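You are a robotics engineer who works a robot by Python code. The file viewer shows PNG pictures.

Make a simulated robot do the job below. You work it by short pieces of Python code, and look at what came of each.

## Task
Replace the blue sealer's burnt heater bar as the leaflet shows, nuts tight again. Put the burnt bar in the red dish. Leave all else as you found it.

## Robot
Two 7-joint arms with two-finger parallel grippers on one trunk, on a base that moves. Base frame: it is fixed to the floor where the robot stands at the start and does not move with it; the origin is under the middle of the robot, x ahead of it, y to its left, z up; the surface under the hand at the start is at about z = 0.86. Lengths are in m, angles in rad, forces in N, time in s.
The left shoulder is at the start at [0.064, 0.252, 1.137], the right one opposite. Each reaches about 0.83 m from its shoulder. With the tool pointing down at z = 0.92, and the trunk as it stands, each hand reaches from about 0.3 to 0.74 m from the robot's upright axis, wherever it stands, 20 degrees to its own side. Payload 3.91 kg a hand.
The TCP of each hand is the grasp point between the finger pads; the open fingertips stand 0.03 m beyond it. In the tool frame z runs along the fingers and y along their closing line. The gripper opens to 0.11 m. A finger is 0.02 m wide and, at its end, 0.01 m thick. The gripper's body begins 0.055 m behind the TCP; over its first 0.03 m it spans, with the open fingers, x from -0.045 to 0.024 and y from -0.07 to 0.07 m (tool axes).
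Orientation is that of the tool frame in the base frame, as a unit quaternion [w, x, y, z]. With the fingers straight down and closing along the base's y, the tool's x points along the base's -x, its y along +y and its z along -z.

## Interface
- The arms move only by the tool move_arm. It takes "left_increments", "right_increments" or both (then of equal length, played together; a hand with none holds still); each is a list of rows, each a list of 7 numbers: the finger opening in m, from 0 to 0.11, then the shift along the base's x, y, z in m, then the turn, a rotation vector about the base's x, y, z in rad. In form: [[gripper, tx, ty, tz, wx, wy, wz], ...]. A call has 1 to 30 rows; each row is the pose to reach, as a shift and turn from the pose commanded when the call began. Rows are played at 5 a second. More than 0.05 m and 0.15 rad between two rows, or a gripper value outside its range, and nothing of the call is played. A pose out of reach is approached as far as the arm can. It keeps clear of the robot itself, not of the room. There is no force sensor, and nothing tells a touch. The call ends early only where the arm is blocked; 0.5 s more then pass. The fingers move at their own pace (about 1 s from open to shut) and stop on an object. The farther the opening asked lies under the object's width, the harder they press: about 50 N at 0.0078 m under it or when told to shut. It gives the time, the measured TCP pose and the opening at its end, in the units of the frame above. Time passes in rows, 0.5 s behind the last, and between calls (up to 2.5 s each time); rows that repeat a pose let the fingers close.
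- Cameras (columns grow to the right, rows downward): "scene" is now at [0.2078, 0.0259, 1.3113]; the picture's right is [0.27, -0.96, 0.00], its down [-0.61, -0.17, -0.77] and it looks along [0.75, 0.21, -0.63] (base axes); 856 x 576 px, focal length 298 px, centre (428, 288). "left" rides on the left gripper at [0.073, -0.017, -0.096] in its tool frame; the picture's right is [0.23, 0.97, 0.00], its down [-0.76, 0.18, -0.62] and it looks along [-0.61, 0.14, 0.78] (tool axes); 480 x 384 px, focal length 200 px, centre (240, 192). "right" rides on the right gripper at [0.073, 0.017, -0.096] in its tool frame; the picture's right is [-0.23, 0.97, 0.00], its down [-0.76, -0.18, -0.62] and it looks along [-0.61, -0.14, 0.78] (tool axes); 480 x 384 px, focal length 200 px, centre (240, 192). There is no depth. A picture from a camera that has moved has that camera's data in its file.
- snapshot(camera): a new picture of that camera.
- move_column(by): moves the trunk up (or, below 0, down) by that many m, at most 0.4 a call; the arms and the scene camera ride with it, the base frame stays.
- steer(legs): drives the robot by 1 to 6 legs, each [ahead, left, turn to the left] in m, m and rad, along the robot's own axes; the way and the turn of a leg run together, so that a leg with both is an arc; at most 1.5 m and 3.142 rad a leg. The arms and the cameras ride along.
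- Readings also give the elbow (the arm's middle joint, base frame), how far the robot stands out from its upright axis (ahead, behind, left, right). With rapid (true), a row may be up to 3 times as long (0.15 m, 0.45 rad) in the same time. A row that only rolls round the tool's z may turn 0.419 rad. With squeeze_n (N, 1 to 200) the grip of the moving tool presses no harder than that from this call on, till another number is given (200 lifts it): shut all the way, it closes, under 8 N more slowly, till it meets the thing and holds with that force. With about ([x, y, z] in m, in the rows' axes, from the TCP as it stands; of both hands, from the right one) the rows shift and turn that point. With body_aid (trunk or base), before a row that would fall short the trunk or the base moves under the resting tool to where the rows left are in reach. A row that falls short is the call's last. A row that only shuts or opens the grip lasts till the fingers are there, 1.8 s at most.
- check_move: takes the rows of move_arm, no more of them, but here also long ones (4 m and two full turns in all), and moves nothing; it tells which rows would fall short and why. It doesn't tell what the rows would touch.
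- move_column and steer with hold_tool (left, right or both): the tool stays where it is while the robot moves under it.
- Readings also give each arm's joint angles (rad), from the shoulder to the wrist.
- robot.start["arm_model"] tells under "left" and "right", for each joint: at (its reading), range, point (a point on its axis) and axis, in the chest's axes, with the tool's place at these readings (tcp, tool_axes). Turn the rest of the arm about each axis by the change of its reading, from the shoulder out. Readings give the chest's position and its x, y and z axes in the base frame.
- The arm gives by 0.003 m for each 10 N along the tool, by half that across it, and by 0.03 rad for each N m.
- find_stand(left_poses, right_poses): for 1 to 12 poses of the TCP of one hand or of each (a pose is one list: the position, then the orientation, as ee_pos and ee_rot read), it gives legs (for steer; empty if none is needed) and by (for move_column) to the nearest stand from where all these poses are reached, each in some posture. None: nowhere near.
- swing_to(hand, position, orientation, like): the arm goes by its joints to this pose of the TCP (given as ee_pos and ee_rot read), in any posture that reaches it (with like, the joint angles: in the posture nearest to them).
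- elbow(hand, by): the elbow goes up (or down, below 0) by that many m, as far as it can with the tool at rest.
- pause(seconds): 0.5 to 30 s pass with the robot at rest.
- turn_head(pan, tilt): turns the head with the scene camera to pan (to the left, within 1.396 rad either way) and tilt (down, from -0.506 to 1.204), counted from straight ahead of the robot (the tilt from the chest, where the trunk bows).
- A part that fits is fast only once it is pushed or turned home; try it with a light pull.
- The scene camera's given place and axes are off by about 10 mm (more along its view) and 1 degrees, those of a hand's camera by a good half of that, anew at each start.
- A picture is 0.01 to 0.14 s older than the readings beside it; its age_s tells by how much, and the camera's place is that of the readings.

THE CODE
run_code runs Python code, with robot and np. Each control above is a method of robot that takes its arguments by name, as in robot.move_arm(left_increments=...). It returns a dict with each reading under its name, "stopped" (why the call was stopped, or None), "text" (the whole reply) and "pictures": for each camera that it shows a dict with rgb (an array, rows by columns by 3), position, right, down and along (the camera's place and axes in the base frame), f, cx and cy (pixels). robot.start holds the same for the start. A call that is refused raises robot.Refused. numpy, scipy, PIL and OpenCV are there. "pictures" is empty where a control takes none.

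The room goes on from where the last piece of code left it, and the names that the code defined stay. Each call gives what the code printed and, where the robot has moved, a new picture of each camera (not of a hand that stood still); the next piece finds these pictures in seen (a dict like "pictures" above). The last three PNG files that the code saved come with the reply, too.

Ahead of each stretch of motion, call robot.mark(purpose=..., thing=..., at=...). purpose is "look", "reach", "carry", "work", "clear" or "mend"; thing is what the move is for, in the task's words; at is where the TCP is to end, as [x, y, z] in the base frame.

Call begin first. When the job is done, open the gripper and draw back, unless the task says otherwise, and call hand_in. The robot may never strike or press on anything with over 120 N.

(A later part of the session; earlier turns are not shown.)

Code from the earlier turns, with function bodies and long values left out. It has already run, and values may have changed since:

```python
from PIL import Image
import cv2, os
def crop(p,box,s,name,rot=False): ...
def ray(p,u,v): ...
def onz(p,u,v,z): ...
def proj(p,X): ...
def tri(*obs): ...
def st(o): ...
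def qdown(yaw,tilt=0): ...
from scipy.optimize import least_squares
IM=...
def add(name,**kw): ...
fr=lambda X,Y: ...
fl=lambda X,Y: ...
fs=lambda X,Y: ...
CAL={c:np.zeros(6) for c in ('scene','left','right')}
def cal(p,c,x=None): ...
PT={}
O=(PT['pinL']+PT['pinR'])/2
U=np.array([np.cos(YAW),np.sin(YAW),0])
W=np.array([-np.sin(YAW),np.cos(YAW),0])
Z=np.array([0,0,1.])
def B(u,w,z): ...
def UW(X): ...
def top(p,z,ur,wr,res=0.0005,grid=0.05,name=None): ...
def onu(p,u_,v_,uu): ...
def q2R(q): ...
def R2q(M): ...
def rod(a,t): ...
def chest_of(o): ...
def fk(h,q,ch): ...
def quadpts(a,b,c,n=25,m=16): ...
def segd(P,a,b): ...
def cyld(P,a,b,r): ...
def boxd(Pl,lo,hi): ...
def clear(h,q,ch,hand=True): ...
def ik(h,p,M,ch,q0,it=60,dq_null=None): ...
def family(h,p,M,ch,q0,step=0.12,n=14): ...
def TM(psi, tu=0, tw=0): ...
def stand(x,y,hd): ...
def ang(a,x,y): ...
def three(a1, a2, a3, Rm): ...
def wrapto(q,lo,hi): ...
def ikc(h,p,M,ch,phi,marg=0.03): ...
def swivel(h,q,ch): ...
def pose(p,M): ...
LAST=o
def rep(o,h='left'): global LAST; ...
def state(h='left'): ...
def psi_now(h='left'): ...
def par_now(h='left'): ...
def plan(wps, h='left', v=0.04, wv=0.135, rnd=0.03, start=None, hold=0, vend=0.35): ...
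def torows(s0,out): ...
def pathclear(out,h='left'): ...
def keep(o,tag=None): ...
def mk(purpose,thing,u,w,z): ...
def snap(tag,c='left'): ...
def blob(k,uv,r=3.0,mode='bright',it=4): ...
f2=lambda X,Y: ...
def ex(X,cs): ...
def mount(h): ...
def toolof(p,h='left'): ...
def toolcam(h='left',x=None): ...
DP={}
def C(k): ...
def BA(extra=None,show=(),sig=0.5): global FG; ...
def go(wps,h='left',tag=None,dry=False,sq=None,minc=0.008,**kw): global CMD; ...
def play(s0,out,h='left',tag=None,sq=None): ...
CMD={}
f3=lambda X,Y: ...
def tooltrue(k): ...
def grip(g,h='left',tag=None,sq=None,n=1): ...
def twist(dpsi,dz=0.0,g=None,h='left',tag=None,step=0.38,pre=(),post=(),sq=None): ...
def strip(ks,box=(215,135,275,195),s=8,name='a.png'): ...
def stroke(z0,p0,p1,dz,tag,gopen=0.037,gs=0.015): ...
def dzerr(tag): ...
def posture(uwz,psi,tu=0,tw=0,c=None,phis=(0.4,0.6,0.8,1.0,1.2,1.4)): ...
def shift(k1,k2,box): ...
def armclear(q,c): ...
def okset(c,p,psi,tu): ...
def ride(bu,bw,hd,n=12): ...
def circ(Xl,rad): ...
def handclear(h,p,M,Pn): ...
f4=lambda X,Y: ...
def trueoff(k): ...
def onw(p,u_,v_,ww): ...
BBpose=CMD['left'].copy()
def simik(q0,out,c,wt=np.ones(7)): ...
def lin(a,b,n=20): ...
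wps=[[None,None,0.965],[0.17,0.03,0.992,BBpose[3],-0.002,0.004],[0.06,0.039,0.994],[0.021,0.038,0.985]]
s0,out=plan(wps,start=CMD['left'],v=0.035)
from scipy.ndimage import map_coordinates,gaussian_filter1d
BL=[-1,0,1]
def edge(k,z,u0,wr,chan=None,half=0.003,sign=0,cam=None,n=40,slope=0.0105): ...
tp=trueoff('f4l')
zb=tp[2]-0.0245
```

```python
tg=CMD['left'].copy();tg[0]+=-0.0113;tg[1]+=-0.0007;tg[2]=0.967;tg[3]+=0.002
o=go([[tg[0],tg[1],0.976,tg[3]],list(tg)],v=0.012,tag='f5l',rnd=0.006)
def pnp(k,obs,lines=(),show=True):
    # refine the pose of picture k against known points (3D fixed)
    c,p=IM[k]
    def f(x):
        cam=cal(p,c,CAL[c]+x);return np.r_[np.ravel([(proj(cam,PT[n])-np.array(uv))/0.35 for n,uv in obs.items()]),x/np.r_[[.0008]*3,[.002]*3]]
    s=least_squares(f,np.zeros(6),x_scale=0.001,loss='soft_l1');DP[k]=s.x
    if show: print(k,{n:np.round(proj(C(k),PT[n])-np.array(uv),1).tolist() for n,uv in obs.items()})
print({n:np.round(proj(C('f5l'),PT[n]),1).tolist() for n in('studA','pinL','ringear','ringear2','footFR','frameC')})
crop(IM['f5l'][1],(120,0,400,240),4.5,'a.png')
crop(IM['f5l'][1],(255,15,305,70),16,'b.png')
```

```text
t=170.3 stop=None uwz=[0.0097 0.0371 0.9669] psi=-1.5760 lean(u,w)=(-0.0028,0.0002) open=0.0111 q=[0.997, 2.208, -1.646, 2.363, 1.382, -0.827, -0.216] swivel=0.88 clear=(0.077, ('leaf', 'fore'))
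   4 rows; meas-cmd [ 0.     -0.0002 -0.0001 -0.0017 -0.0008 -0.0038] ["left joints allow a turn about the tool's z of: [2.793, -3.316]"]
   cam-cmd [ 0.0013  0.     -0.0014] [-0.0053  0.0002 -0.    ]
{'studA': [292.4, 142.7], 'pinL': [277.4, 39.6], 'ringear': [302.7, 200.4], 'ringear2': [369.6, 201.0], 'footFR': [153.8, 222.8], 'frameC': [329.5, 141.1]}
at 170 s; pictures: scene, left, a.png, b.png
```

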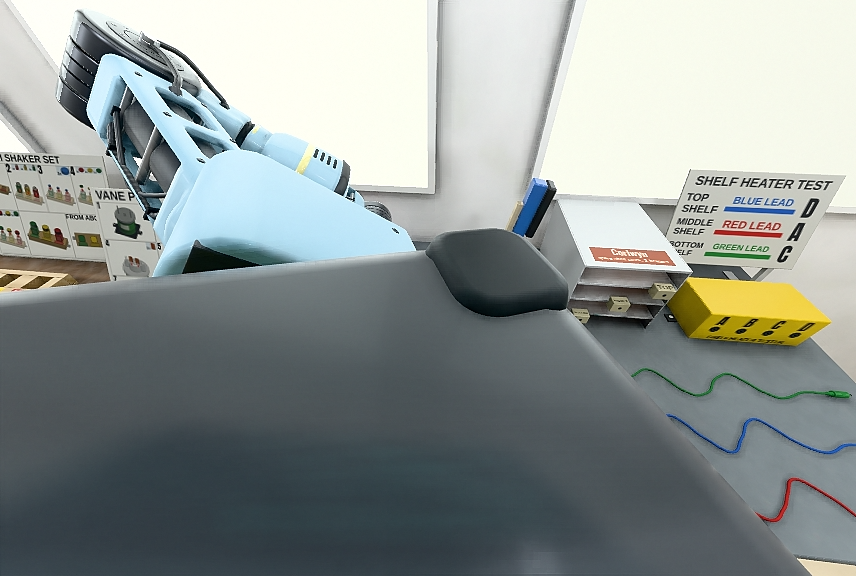

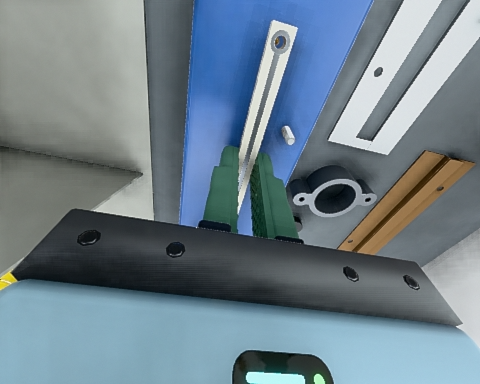

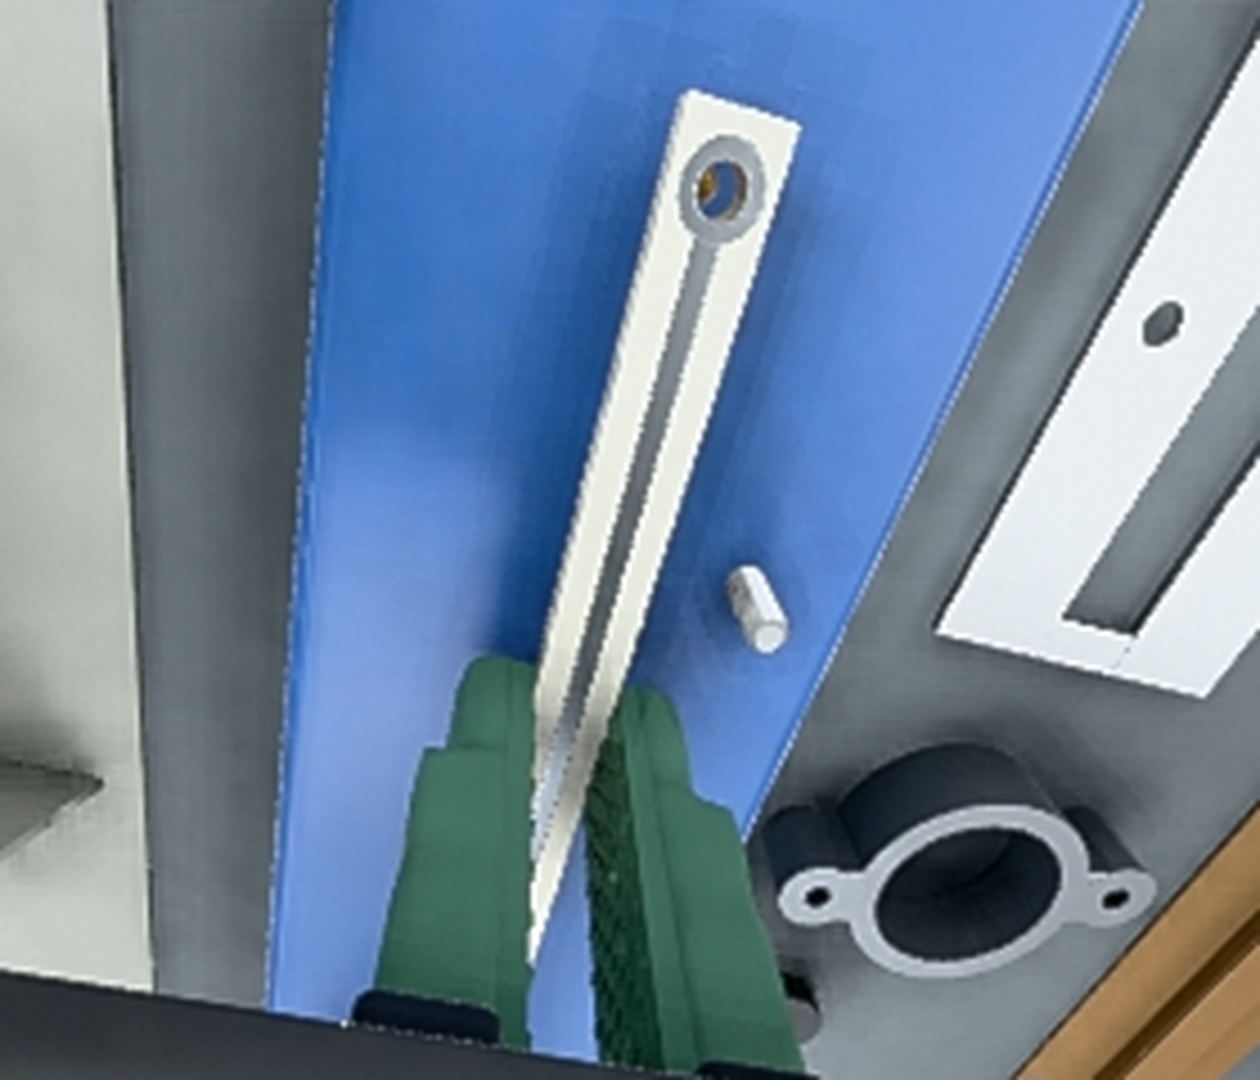

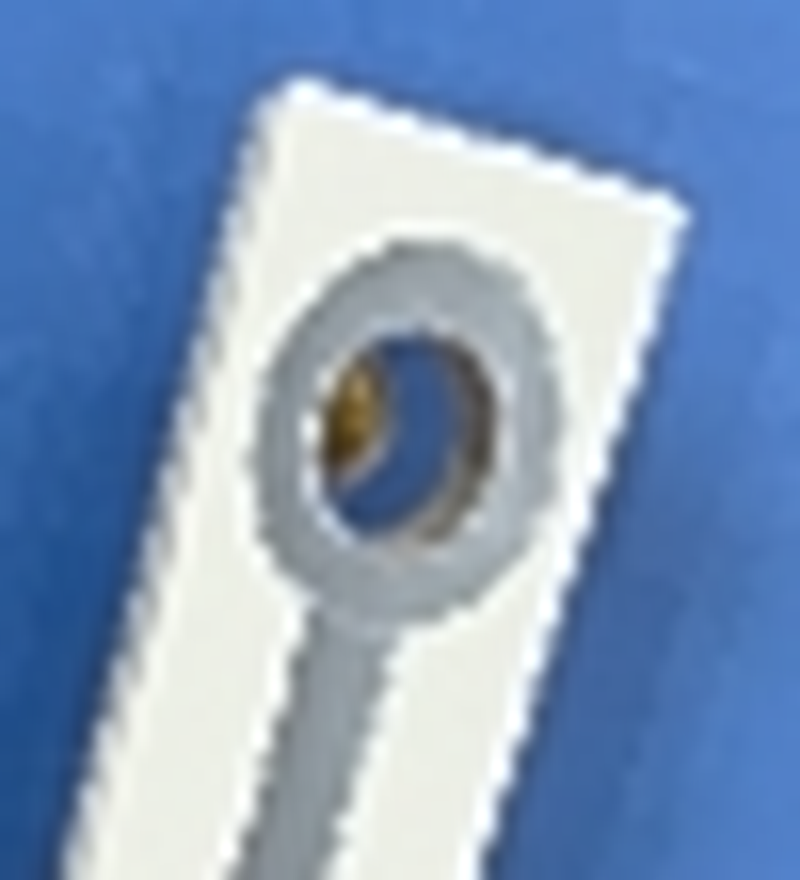

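```python
pnp('f5l',{'studA':f4(768,637),'ringear':blob('f5l',f4(817,896),3.5,'dark'),'ringear2':blob('f5l',f4(1115,898),4,'dark'),'frameC':f4(936,634),'pinL':(255+338/16,15+408/16)})
def barerr(k):
    c=C(k);tp=trueoff(k);t,Mt=tooltrue(k)
    n=edge(k,0.922,-0.0345,(-0.06,0.115),BL,sign=1);f_=edge(k,0.922,0.0543,(0.03,0.115),BL,sign=-1)
    sl=(n[0]+f_[0])/2;u0=(n[1]+f_[1])/2
    tc=toolcam();o_,d_=ray(tc,255+409/16,15+436/16);hl=o_+d_*(0.0245-o_[2])/d_[2]
    ax=np.array([1,0.0005,0]);H1=UW(t+Mt@hl);H2=UW(t+Mt@(hl-ax*0.2125))
    print('tool',tp,'off',tp-CMD['left'][:6]);print('edges',n,f_,'hole in tool',hl)
    print('H1',H1,'err u',H1[0]-(u0+sl*H1[1]),'w',H1[1]-UW(PT['pinL'])[1]);print('H2',H2,'err u',H2[0]-(u0+sl*H2[1]))
barerr('f5l');barerr('f4l')
```

```text
f5l {'studA': [0.2, 0.3], 'ringear': [-0.0, 0.0], 'ringear2': [0.0, 0.1], 'frameC': [0.1, -0.3], 'pinL': [-0.2, -0.1]}
tool [ 0.0114  0.0378  0.9678 -1.5734 -0.0022 -0.0011] off [ 0.0017  0.0005  0.0008  0.0009 -0.0002 -0.0051]
edges [ 0.0081 -0.0347  0.0001 37.    ] [ 0.0108  0.0541  0.     39.    ] hole in tool [0.0708 0.0004 0.0245]
H1 [0.0119 0.1085 0.9432] err u 0.0011855040129512794 w -0.00026407024354932473
H2 [ 0.0112 -0.104   0.9435] err u 0.0025293668223743127
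tool [ 0.0211  0.0388  0.9863 -1.5839 -0.0019 -0.0019] off [ 0.0114  0.0015  0.0193 -0.0096  0.0001 -0.0059]
edges [ 0.0099 -0.0348  0.0001 40.    ] [ 0.0121  0.0543  0.     40.    ] hole in tool [0.0708 0.0004 0.0245]
H1 [0.0224 0.1095 0.9616] err u 0.011433337535758951 w 0.0007401115583125645
H2 [ 0.0195 -0.103   0.962 ] err u 0.010889218343615776
at 170 s; pictures: none, as the robot has not moved
```

```python
tg=CMD['left'].copy();tg[0]+=-0.0015;tg[1]+=0.0002;tg[2]=0.9655;tg[3]+=-0.0055
o=play(CMD['left'],[tg,tg],tag='f6l')
def autopts(k,names):
    out={}
    for n in names:
        uv=proj(C(k),PT[n])
        if n in('ringear','ringear2'): out[n]=blob(k,blob(k,uv,5,'dark'),3.8,'dark')
        elif n=='nutBtab': out[n]=blob(k,blob(k,uv,4.5,'dark'),4,'dark')
    return out
def track(k0,k1,n,r=7):
    a=cv2.cvtColor(IM[k0][1]['rgb'],cv2.COLOR_RGB2GRAY);b=cv2.cvtColor(IM[k1][1]['rgb'],cv2.COLOR_RGB2GRAY)
    p0=np.float32([proj(C(k0),PT[n])-0.5]);g=np.float32([proj(C(k1),PT[n])-0.5])
    p1,s_,_=cv2.calcOpticalFlowPyrLK(a,b,p0,g.copy(),winSize=(2*r+1,2*r+1),maxLevel=0,flags=cv2.OPTFLOW_USE_INITIAL_FLOW,criteria=(3,50,0.001));return p1[0]+0.5
ob=autopts('f6l',['ringear','ringear2']);ob['studA']=track('f5l','f6l','studA',6);ob['frameC']=track('f5l','f6l','frameC')
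pnp('f6l',ob);barerr('f6l')
crop(IM['f6l'][1],(255,15,305,70),16,'b.png')
```

```text
t=170.8 stop=None uwz=[0.009  0.0383 0.9665] psi=-1.5845 lean(u,w)=(-0.0028,0.0002) open=0.0111 q=[0.995, 2.206, -1.649, 2.37, 1.372, -0.826, -0.213] swivel=0.87 clear=(0.075, ('leaf', 'fore'))
   2 rows; meas-cmd [ 0.0008  0.0008  0.001  -0.0047 -0.0008 -0.0038] ["left joints allow a turn about the tool's z of: [2.793, -3.316]"]
   cam-cmd [0.001  0.0008 0.0002] [-0.0054  0.0006 -0.005 ]
f6l {'ringear': [0.2, 0.0], 'ringear2': [0.3, -0.1], 'studA': [-0.1, 0.2], 'frameC': [-0.1, -0.1]}
tool [ 0.0097  0.0381  0.9662 -1.5827 -0.0022 -0.001 ] off [ 0.0015  0.0006  0.0007 -0.0029 -0.0002 -0.005 ]
edges [ 0.0134 -0.0348  0.0001 38.    ] [ 0.0148  0.0541  0.     39.    ] hole in tool [0.0708 0.0004 0.0245]
H1 [0.0109 0.1088 0.9416] err u -0.0002956830760872508 w 5.128621302419312e-05
H2 [ 0.0082 -0.1036  0.9418] err u 6.125672013753379e-05
at 171 s; pictures: scene, b.png
```

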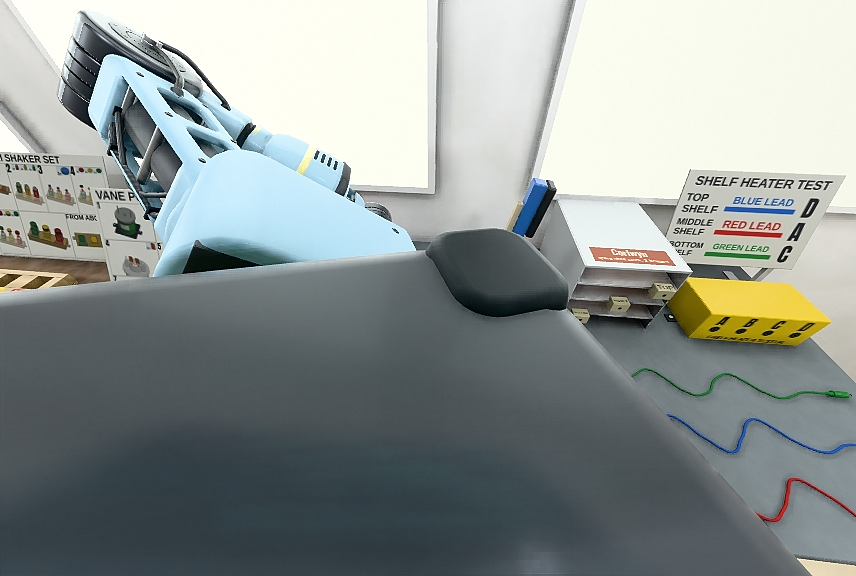

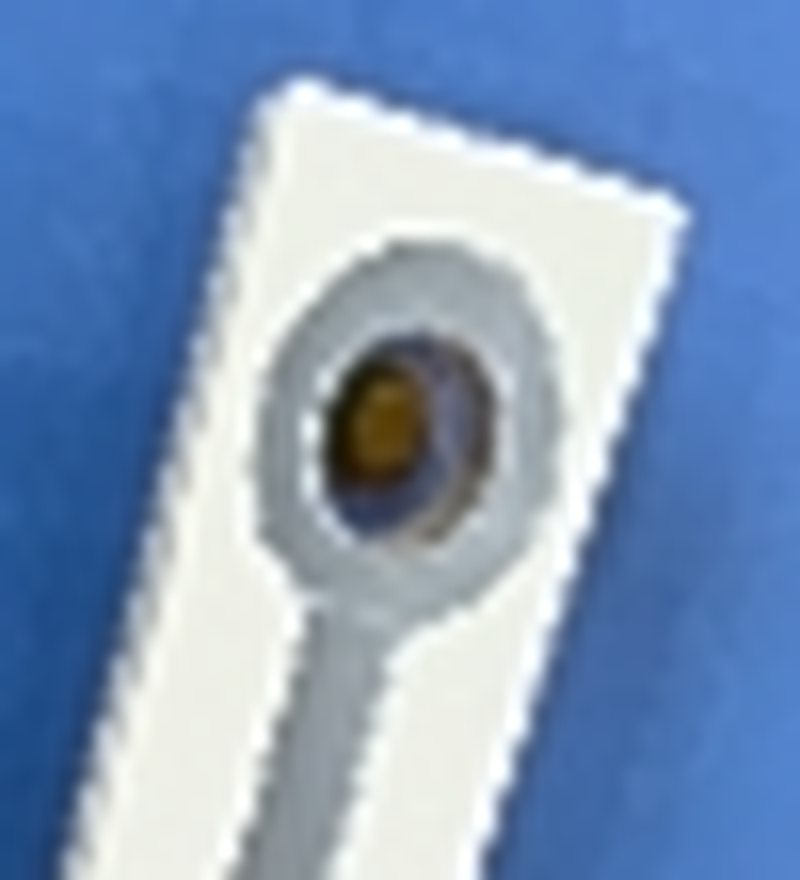

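```python
mk('carry','new heater bar',0.0097,0.038,0.955)
o=go([[None,None,0.9528]],v=0.004,tag='f7l')
Image.fromarray(np.hstack([IM[k][1]['rgb'][:240,180:340] for k in('f6l','f7l')])).resize((1440,1080),Image.LANCZOS).save('a.png')
```

```text
t=171.9 stop=None uwz=[0.0088 0.0375 0.9592] psi=-1.5860 lean(u,w)=(0.0021,-0.0087) open=0.0111 q=[0.993, 2.19, -1.676, 2.358, 1.344, -0.796, -0.201] swivel=0.86 clear=(0.071, ('leaf', 'fore'))
   5 rows; meas-cmd [ 0.0006 -0.      0.0064 -0.0061  0.0041 -0.0127] ["left joints allow a turn about the tool's z of: [5.934, -3.316]"]
   cam-cmd [0.0003 0.0005 0.0057] [-0.014  -0.0055 -0.0045]
at 172 s; pictures: scene, left, a.png
```

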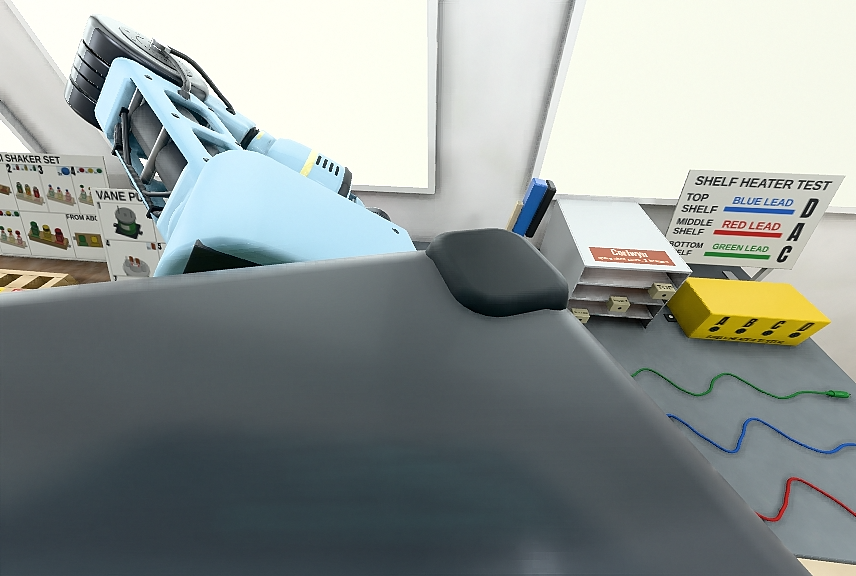

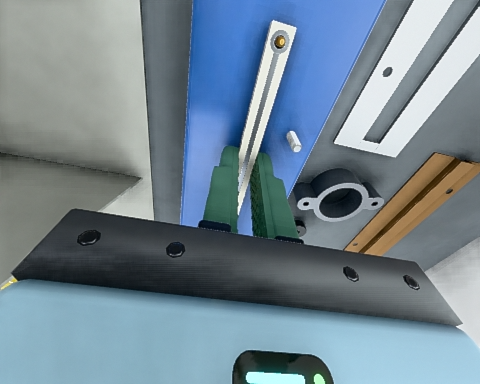

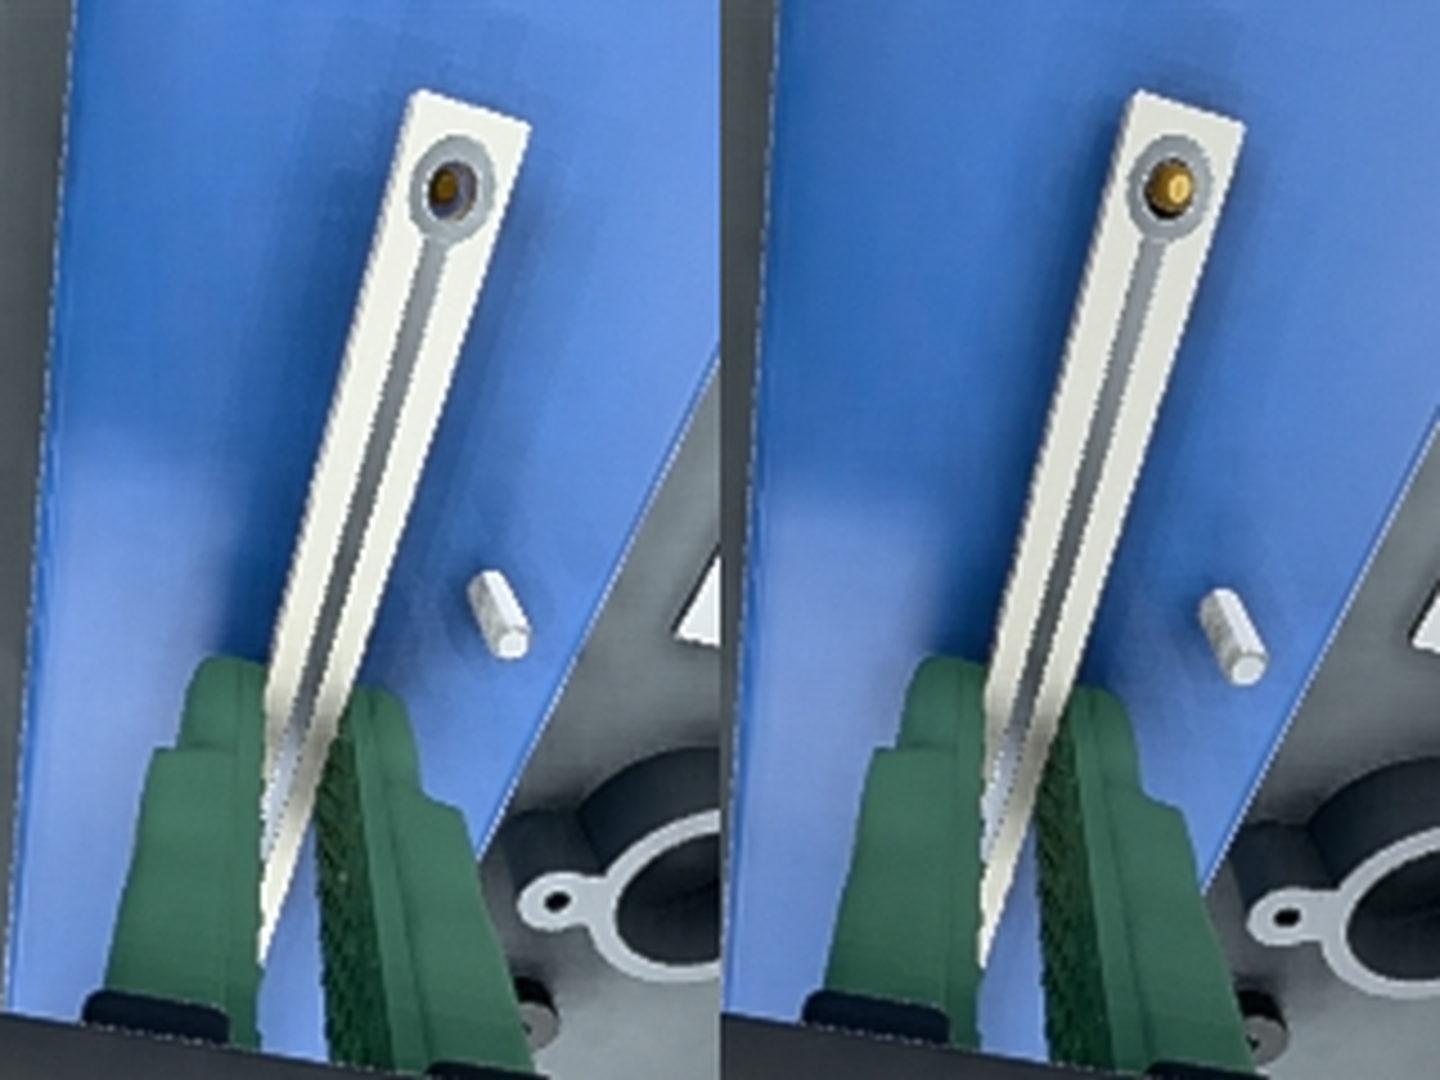

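```python
ob=autopts('f7l',['ringear','ringear2']);ob['studA']=(180+(1247-720)/4.5,669/4.5);ob['frameC']=track('f6l','f7l','frameC',5);ob['pinL']=(180+(1179-720)/4.5,186/4.5)
pnp('f7l',ob);print(trueoff('f7l'))
def edge3(k,zf,u0,wr,chan,half,sign,n=50):
    c=C(k);im=IM[k][1]['rgb'].astype(float);g=im@np.array(chan);ws=np.linspace(*wr,n);out=[];pk=[]
    for w in ws:
        us=u0+0.011*w+np.linspace(-half,half,61);prof=0
        for dw in(-0.001,0,0.001):
            uv=proj(c,O+us[:,None]*U+(w+dw)*W+zf(w+dw)*Z)-0.5;prof=prof+map_coordinates(g,[uv[:,1],uv[:,0]],order=1)
        d=gaussian_filter1d(prof,2.5,order=1)*sign;i=np.argmax(d[4:-4])+4;m=np.clip(d-0.5*d[i],0,None)*(np.abs(np.arange(61)-i)<10)
        out.append((m*us).sum()/m.sum() if m.sum()>0 else u0)
    out=np.array(out);ok=np.ones(n,bool)
    for _ in range(4):
        pf=np.polyfit(ws[ok],out[ok],1);r_=out-np.polyval(pf,ws);ok=(np.abs(r_)<2.5*r_[ok].std()+1e-5)
    return np.array([pf[0],pf[1],r_[ok].std(),ok.sum()])
zf=lambda w:0.9310+(0.114-w)*0.0095/0.218
n=edge('f7l',0.922,-0.0345,(-0.05,0.115),BL,sign=1);f_=edge('f7l',0.922,0.0543,(0.03,0.115),BL,sign=-1);print('sealer',n,f_)
print('bar far edge',edge3('f7l',zf,0.0157,(0.052,0.114),[1,1,-0.5],0.002,-1),'wire',edge3('f7l',zf,0.008,(0.045,0.1),[1,1,1],0.0015,-1),edge3('f7l',zf,0.0113,(0.045,0.1),[1,1,1],0.0015,1))
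zf6=lambda w:0.9417
print('f6 far edge',edge3('f6l',zf6,0.0157,(0.052,0.114),[1,1,-0.5],0.002,-1),'wire',edge3('f6l',zf6,0.008,(0.045,0.1),[1,1,1],0.0015,-1),edge3('f6l',zf6,0.0113,(0.045,0.1),[1,1,1],0.0015,1))
def topf(k,zf,ur,wr,res):
    us=np.arange(ur[1],ur[0],-res)-res/2;ws=np.arange(wr[1],wr[0],-res)-res/2
    X=O+us[:,None,None]*U+ws[None,:,None]*W+np.array([zf(w) for w in ws])[None,:,None]*Z
    uv=(proj(C(k),X)-0.5).astype(np.float32);im=cv2.remap(IM[k][1]['rgb'],uv[...,0],uv[...,1],cv2.INTER_CUBIC)
    for du in(-0.006,0,0.006):
        pts=np.array([[(wr[1]-w)/res,(ur[1]-(0.0097+0.0112*w+du))/res] for w in wr]);cv2.line(im,tuple(np.round(pts[0]*16).astype(int)),tuple(np.round(pts[1]*16).astype(int)),(255,0,0),1,cv2.LINE_AA,4)
    return im
Image.fromarray(np.vstack([topf('f7l',zf,(-0.005,0.025),(-0.02,0.125),0.0001),topf('f6l',zf6,(-0.005,0.025),(-0.02,0.125),0.0001),topf('e1l',lambda w:0.931,(-0.005,0.025),(-0.02,0.125),0.0001)])).save('a.png')
```

```text
f7l {'ringear': [0.1, -0.2], 'ringear2': [0.1, -0.1], 'studA': [0.2, 0.2], 'frameC': [-0.2, 0.0], 'pinL': [-0.1, -0.0]}
[ 0.0091  0.0378  0.9585 -1.583   0.0011 -0.0105]
sealer [ 0.0091 -0.0348  0.0001 38.    ] [ 0.0114  0.0541  0.     40.    ]
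bar far edge [ 0.0149  0.0148  0.     49.    ] wire [ 0.015   0.0072  0.     50.    ] [ 0.0112  0.0105  0.     50.    ]
f6 far edge [ 0.0152  0.0153  0.     50.    ] wire [ 0.0159  0.0077  0.     50.    ] [ 0.0116  0.011   0.     50.    ]
at 172 s; pictures: a.png
```

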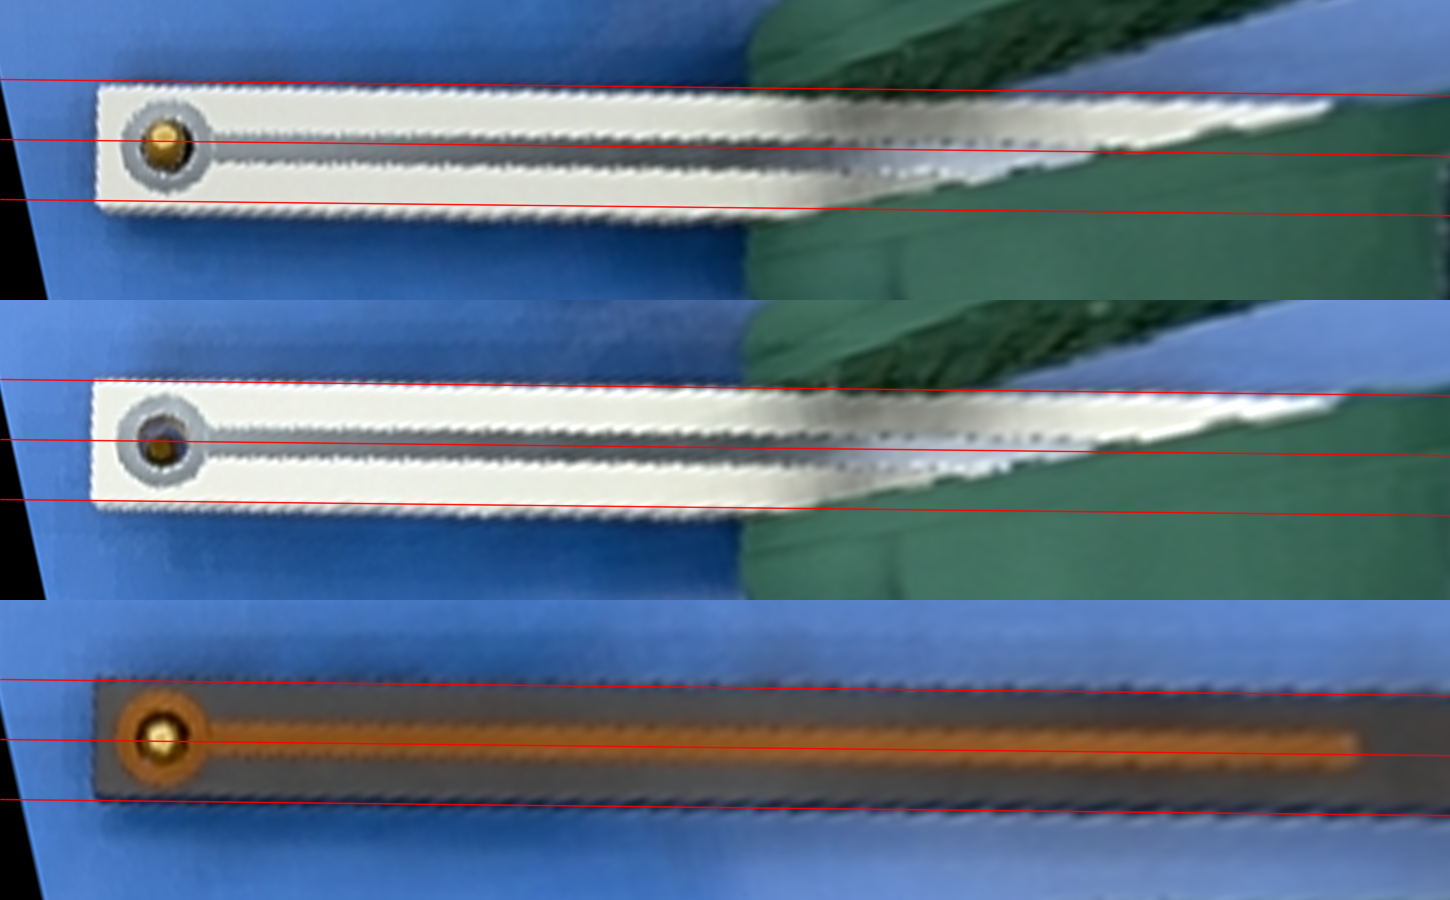

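```python
mk('mend','new heater bar',0.0101,0.038,0.955)
x=CMD['left'].copy();x[2]=0.9595;y=x.copy();y[0]+=0.0004;y[1]+=0.0003;y[3]+=0.004
o=play(CMD['left'],[x,y,y],tag='f8l')
def chk(k,k0):
    ob=autopts(k,['ringear','ringear2']);ob['studA']=track(k0,k,'studA',6);ob['frameC']=track(k0,k,'frameC',5);pnp(k,ob);tp=trueoff(k);print('tool',tp)
    n=edge(k,0.922,-0.0345,(-0.05,0.115),BL,sign=1);f_=edge(k,0.922,0.0543,(0.03,0.115),BL,sign=-1);sl=(n[0]+f_[0])/2;u0=(n[1]+f_[1])/2
    return tp,sl,u0
tp,sl,u0=chk('f8l','f7l')
dz=tp[2]-0.9585;dt=tp[5]+0.0105
zf8=lambda w:zf(w)+dz+dt*(w-0.038)
a=edge3('f8l',zf8,0.0160,(0.052,0.114),[1,1,-0.5],0.002,-1);b1=edge3('f8l',zf8,0.008,(0.045,0.1),[1,1,1],0.0015,-1);b2=edge3('f8l',zf8,0.0113,(0.045,0.1),[1,1,1],0.0015,1)
wc=(b1+b2)/2;print(sl,u0,a,wc)
for w in(0.1088,-0.1037): print('err',wc[1]+wc[0]*w-(u0+sl*w))
Image.fromarray(np.vstack([topf('f8l',zf8,(-0.005,0.025),(-0.02,0.125),0.0001),topf('f7l',zf,(-0.005,0.025),(-0.02,0.125),0.0001)])).save('a.png')
```

```text
t=172.9 stop=None uwz=[0.0091 0.0385 0.9608] psi=-1.5845 lean(u,w)=(-0.0043,-0.0011) open=0.0111 q=[0.988, 2.19, -1.665, 2.361, 1.351, -0.806, -0.201] swivel=0.86 clear=(0.072, ('leaf', 'fore'))
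   3 rows; meas-cmd [ 0.0005  0.0007  0.0013 -0.0087 -0.0023 -0.0051] ["left joints allow a turn about the tool's z of: [5.934, -3.316]"]
   cam-cmd [ 0.0006 -0.0004 -0.0005] [-0.0053 -0.001  -0.007 ]
f8l {'ringear': [-0.0, 0.1], 'ringear2': [0.1, 0.1], 'studA': [-0.1, -0.0], 'frameC': [0.1, -0.2]}
tool [ 0.0094  0.0383  0.9594 -1.582  -0.0006 -0.0008]
0.009846427208328887 0.009823948277733606 [ 0.0133  0.0151  0.     50.    ] [ 0.0122  0.0092  0.0001 50.    ]
err -0.0003886833776986301
err -0.0008923463710411722
at 173 s; pictures: scene, a.png
```

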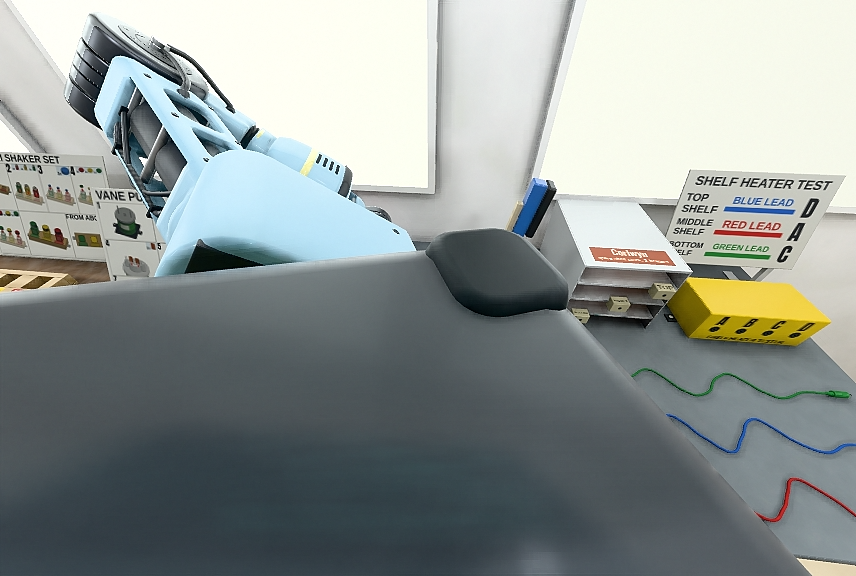

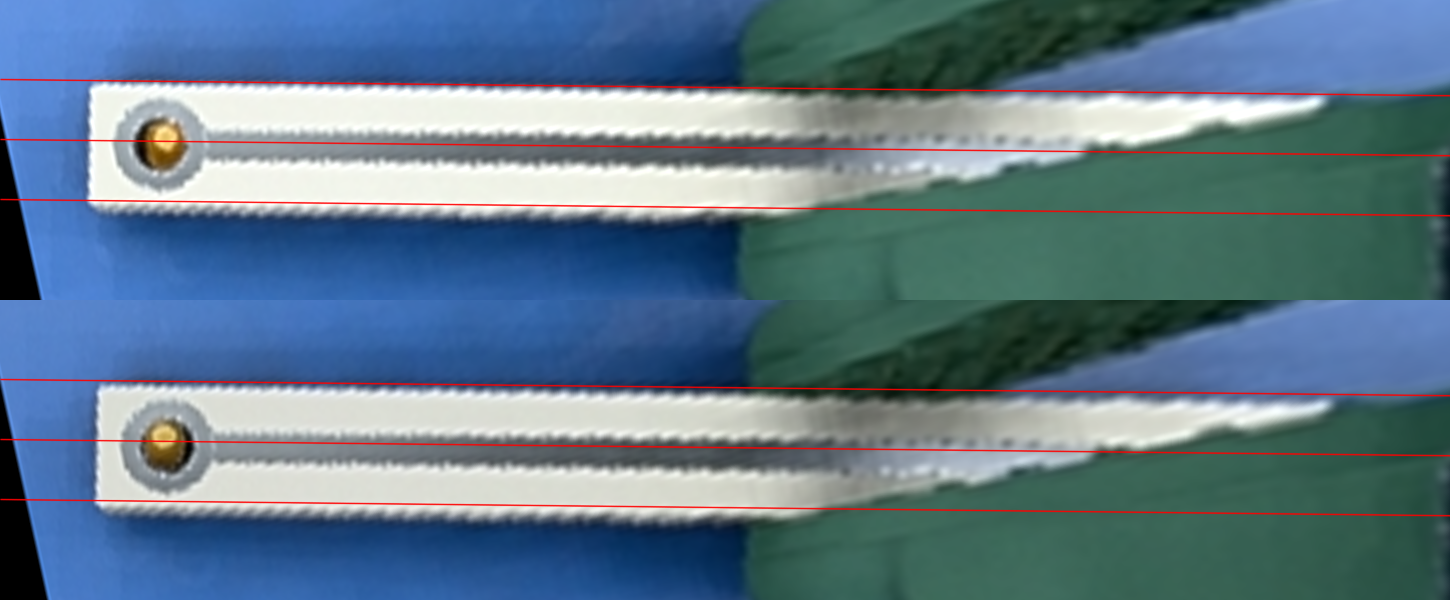

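```python
y=CMD['left'].copy();y[0]+=0.0005;y[3]+=0.0045
o=play(CMD['left'],[y,y],tag='f9l')
def barchk(k,k0):
    tp,sl,u0=chk(k,k0)
    dz=tp[2]-0.9585;dt=tp[5]+0.0105
    z8=lambda w:zf(w)+dz+dt*(w-0.038)
    a=edge3(k,z8,0.0160,(0.052,0.114),[1,1,-0.5],0.002,-1);b1=edge3(k,z8,0.0084,(0.045,0.1),[1,1,1],0.0015,-1);b2=edge3(k,z8,0.0117,(0.045,0.1),[1,1,1],0.0015,1)
    wc=(b1+b2)/2;print(sl,u0,a,wc)
    for w in(0.1088,-0.1037): print('err',wc[1]+wc[0]*w-(u0+sl*w))
    Image.fromarray(topf(k,z8,(-0.005,0.025),(-0.02,0.125),0.0001)).save('a.png')
barchk('f9l','f8l')
```

```text
t=173.4 stop=None uwz=[0.0099 0.0378 0.9594] psi=-1.5760 lean(u,w)=(-0.0056,0.0004) open=0.0111 q=[0.988, 2.189, -1.665, 2.356, 1.356, -0.808, -0.195] swivel=0.86 clear=(0.073, ('leaf', 'fore'))
   2 rows; meas-cmd [ 0.0008  0.     -0.0001 -0.0047 -0.0036 -0.0036] ["left joints allow a turn about the tool's z of: [5.934, -3.316]"]
   cam-cmd [ 0.0006  0.0008 -0.0017] [-0.0041  0.0014 -0.0031]
f9l {'ringear': [0.1, -0.0], 'ringear2': [0.1, 0.1], 'studA': [-0.1, 0.0], 'frameC': [0.0, 0.0]}
tool [ 0.0104  0.0379  0.9589 -1.5738 -0.0023 -0.0005]
0.00969389683827867 0.009792728167654283 [ 0.0053  0.0164  0.     50.    ] [ 0.0037  0.0104  0.     50.    ]
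err -1.8462805550258782e-05
err 0.001252329015205304
at 173 s; pictures: scene, a.png
```

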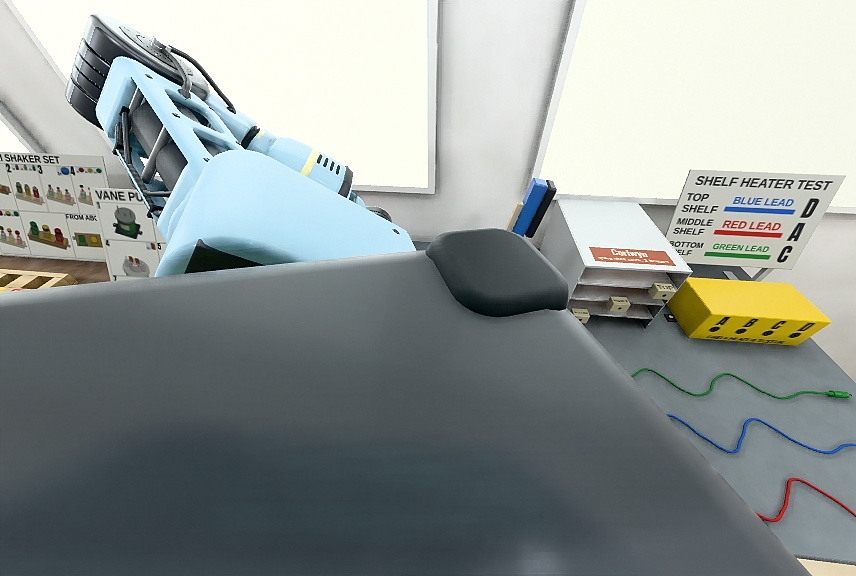

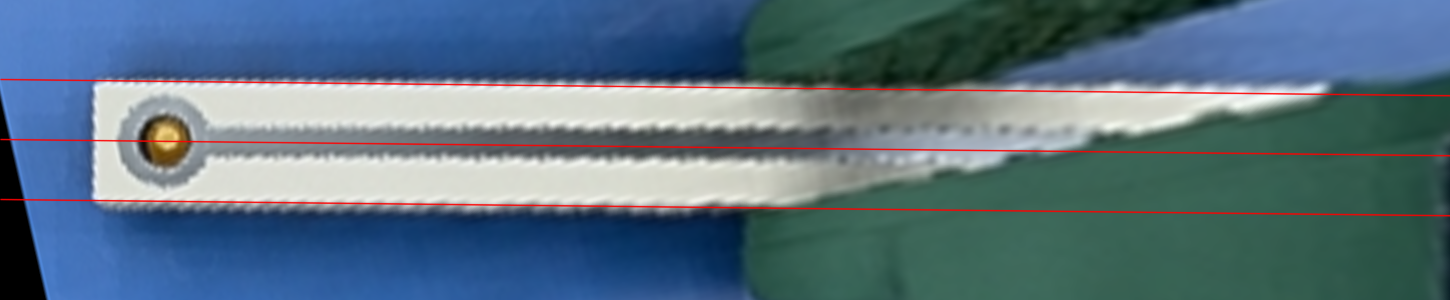

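```python
s0=CMD['left'].copy();out=[]
for z,dp,du in((0.9585,-0.0005,-0.0002),(0.9572,-0.0015,-0.0004),(0.9558,-0.002,-0.0004),(0.9543,-0.002,-0.0004),(0.9528,-0.002,-0.0004)):
    x=s0.copy();x[2]=z;x[3]+=dp;x[0]+=du;out.append(x)
o=play(s0,out,tag='f10l')
tp,sl,u0=chk('f10l','f9l')
Image.fromarray(np.hstack([IM[k][1]['rgb'][:240,180:340] for k in('f6l','f9l','f10l')])).resize((1680,840),Image.LANCZOS).save('a.png')
```

```text
t=174.7 stop=None uwz=[0.009  0.0379 0.9569] psi=-1.5745 lean(u,w)=(0.0006,0.0085) open=0.0111 q=[1.004, 2.171, -1.684, 2.353, 1.328, -0.822, -0.175] swivel=0.87 clear=(0.071, ('leaf', 'fore'))
   5 rows; meas-cmd [ 0.0003  0.0001  0.0041 -0.0012  0.0026  0.0045] ["left joints allow a turn about the tool's z of: [5.934, -3.316]"]
   cam-cmd [0.0009 0.0001 0.0019] [ 0.0026 -0.0016 -0.0003]
f10l {'ringear': [-0.1, -0.0], 'ringear2': [-0.0, 0.0], 'studA': [0.0, 0.0], 'frameC': [0.1, -0.1]}
tool [ 0.0098  0.0381  0.9548 -1.5737  0.0001  0.0068]
at 175 s; pictures: scene, left, a.png
```

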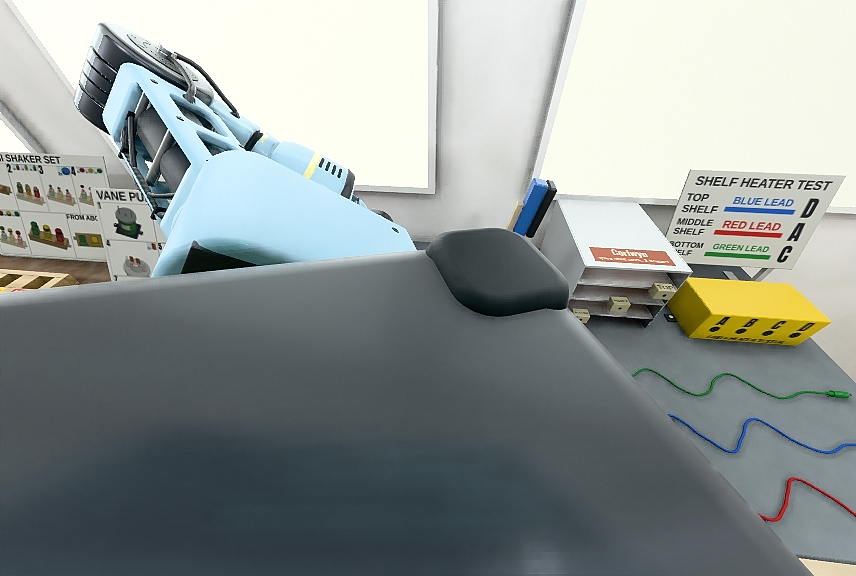

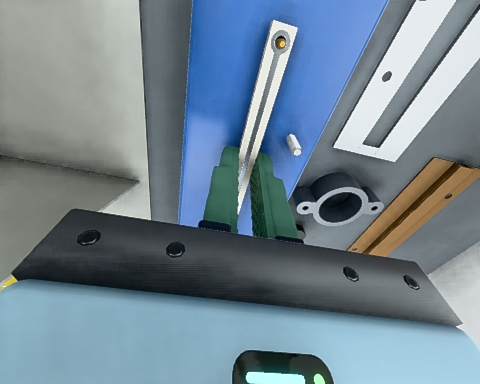

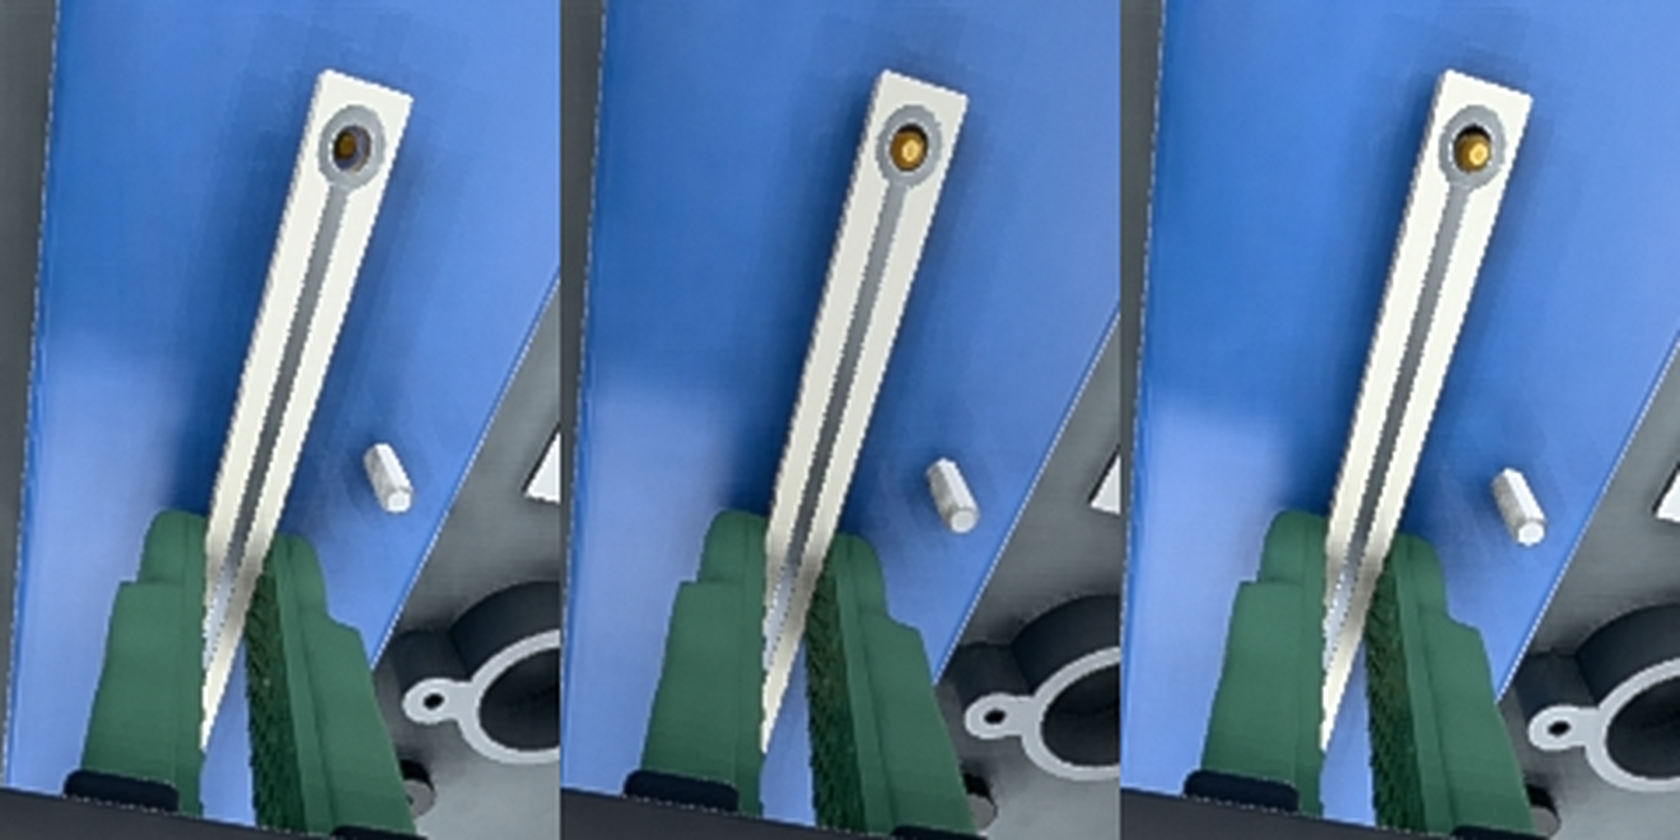

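```python
mk('work','new heater bar',0.0098,0.038,0.954)
s0=CMD['left'].copy();x=s0.copy();x[2]=0.9505;x[3]-=0.002
o=play(s0,[x,x],tag='f11l')
tp,sl,u0=chk('f11l','f10l')
mk('clear','new heater bar',0.02,0.0,1.0)
s0=CMD['left'].copy();x=s0.copy();x[2]=0.9545;y=x.copy();y[6]=0.026
o=play(s0,[x,y],tag='f12l')
o=go([[None,None,0.985,None,None,None,0.03],[0.03,0.01,1.03]],tag='f13l',vend=0.5)
Image.fromarray(np.hstack([IM[k][1]['rgb'][:240,180:340] for k in('f11l','f12l')])).resize((1280,960),Image.LANCZOS).save('a.png')
crop(IM['f13l'][1],(120,0,400,240),4.5,'b.png')
```

```text
t=175.2 stop=None uwz=[0.009  0.0379 0.9569] psi=-1.5745 lean(u,w)=(0.0004,0.0056) open=0.0111 q=[1.004, 2.173, -1.686, 2.353, 1.33, -0.819, -0.178] swivel=0.87 clear=(0.071, ('leaf', 'fore'))
   2 rows; meas-cmd [0.0003 0.0001 0.0064 0.0008 0.0024 0.0016] ["left joints allow a turn about the tool's z of: [5.934, -3.316]"]
   cam-cmd [0.001  0.0002 0.0043] [ 0.001  -0.0019  0.0016]
f11l {'ringear': [0.1, -0.2], 'ringear2': [0.1, 0.0], 'studA': [-0.0, -0.0], 'frameC': [-0.1, 0.1]}
tool [ 0.0098  0.0381  0.9547 -1.5734  0.0003  0.0048]
t=175.9 stop=None uwz=[0.0091 0.0366 0.9545] psi=-1.5745 lean(u,w)=(0.0000,0.0000) open=0.0258 q=[1.004, 2.178, -1.689, 2.354, 1.328, -0.808, -0.182] swivel=0.86 clear=(0.07, ('leaf', 'fore'))
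   2 rows; meas-cmd [ 0.0004 -0.0012  0.      0.0008  0.002  -0.004 ] ["left joints allow a turn about the tool's z of: [5.934, -3.316]"]
   cam-cmd [0.0021 0.0017 0.0003] [-0.0041 -0.004   0.0015]
t=177.1 stop=None uwz=[0.0289 0.0103 1.0306] psi=-1.5760 lean(u,w)=(0.0000,0.0000) open=0.0297 q=[1.018, 2.251, -1.396, 2.36, 1.609, -1.023, -0.293] swivel=1.03 clear=(0.08, ('leaf', 'body'))
   4 rows; meas-cmd [-0.0011  0.0003  0.0006 -0.0007  0.002  -0.004 ] ["left joints allow a turn about the tool's z of: [2.618, -3.316]"]
   cam-cmd [-0.0003 -0.0004  0.0008] [-0.0039 -0.0023 -0.0002]
at 177 s; pictures: scene, left, a.png, b.png
```

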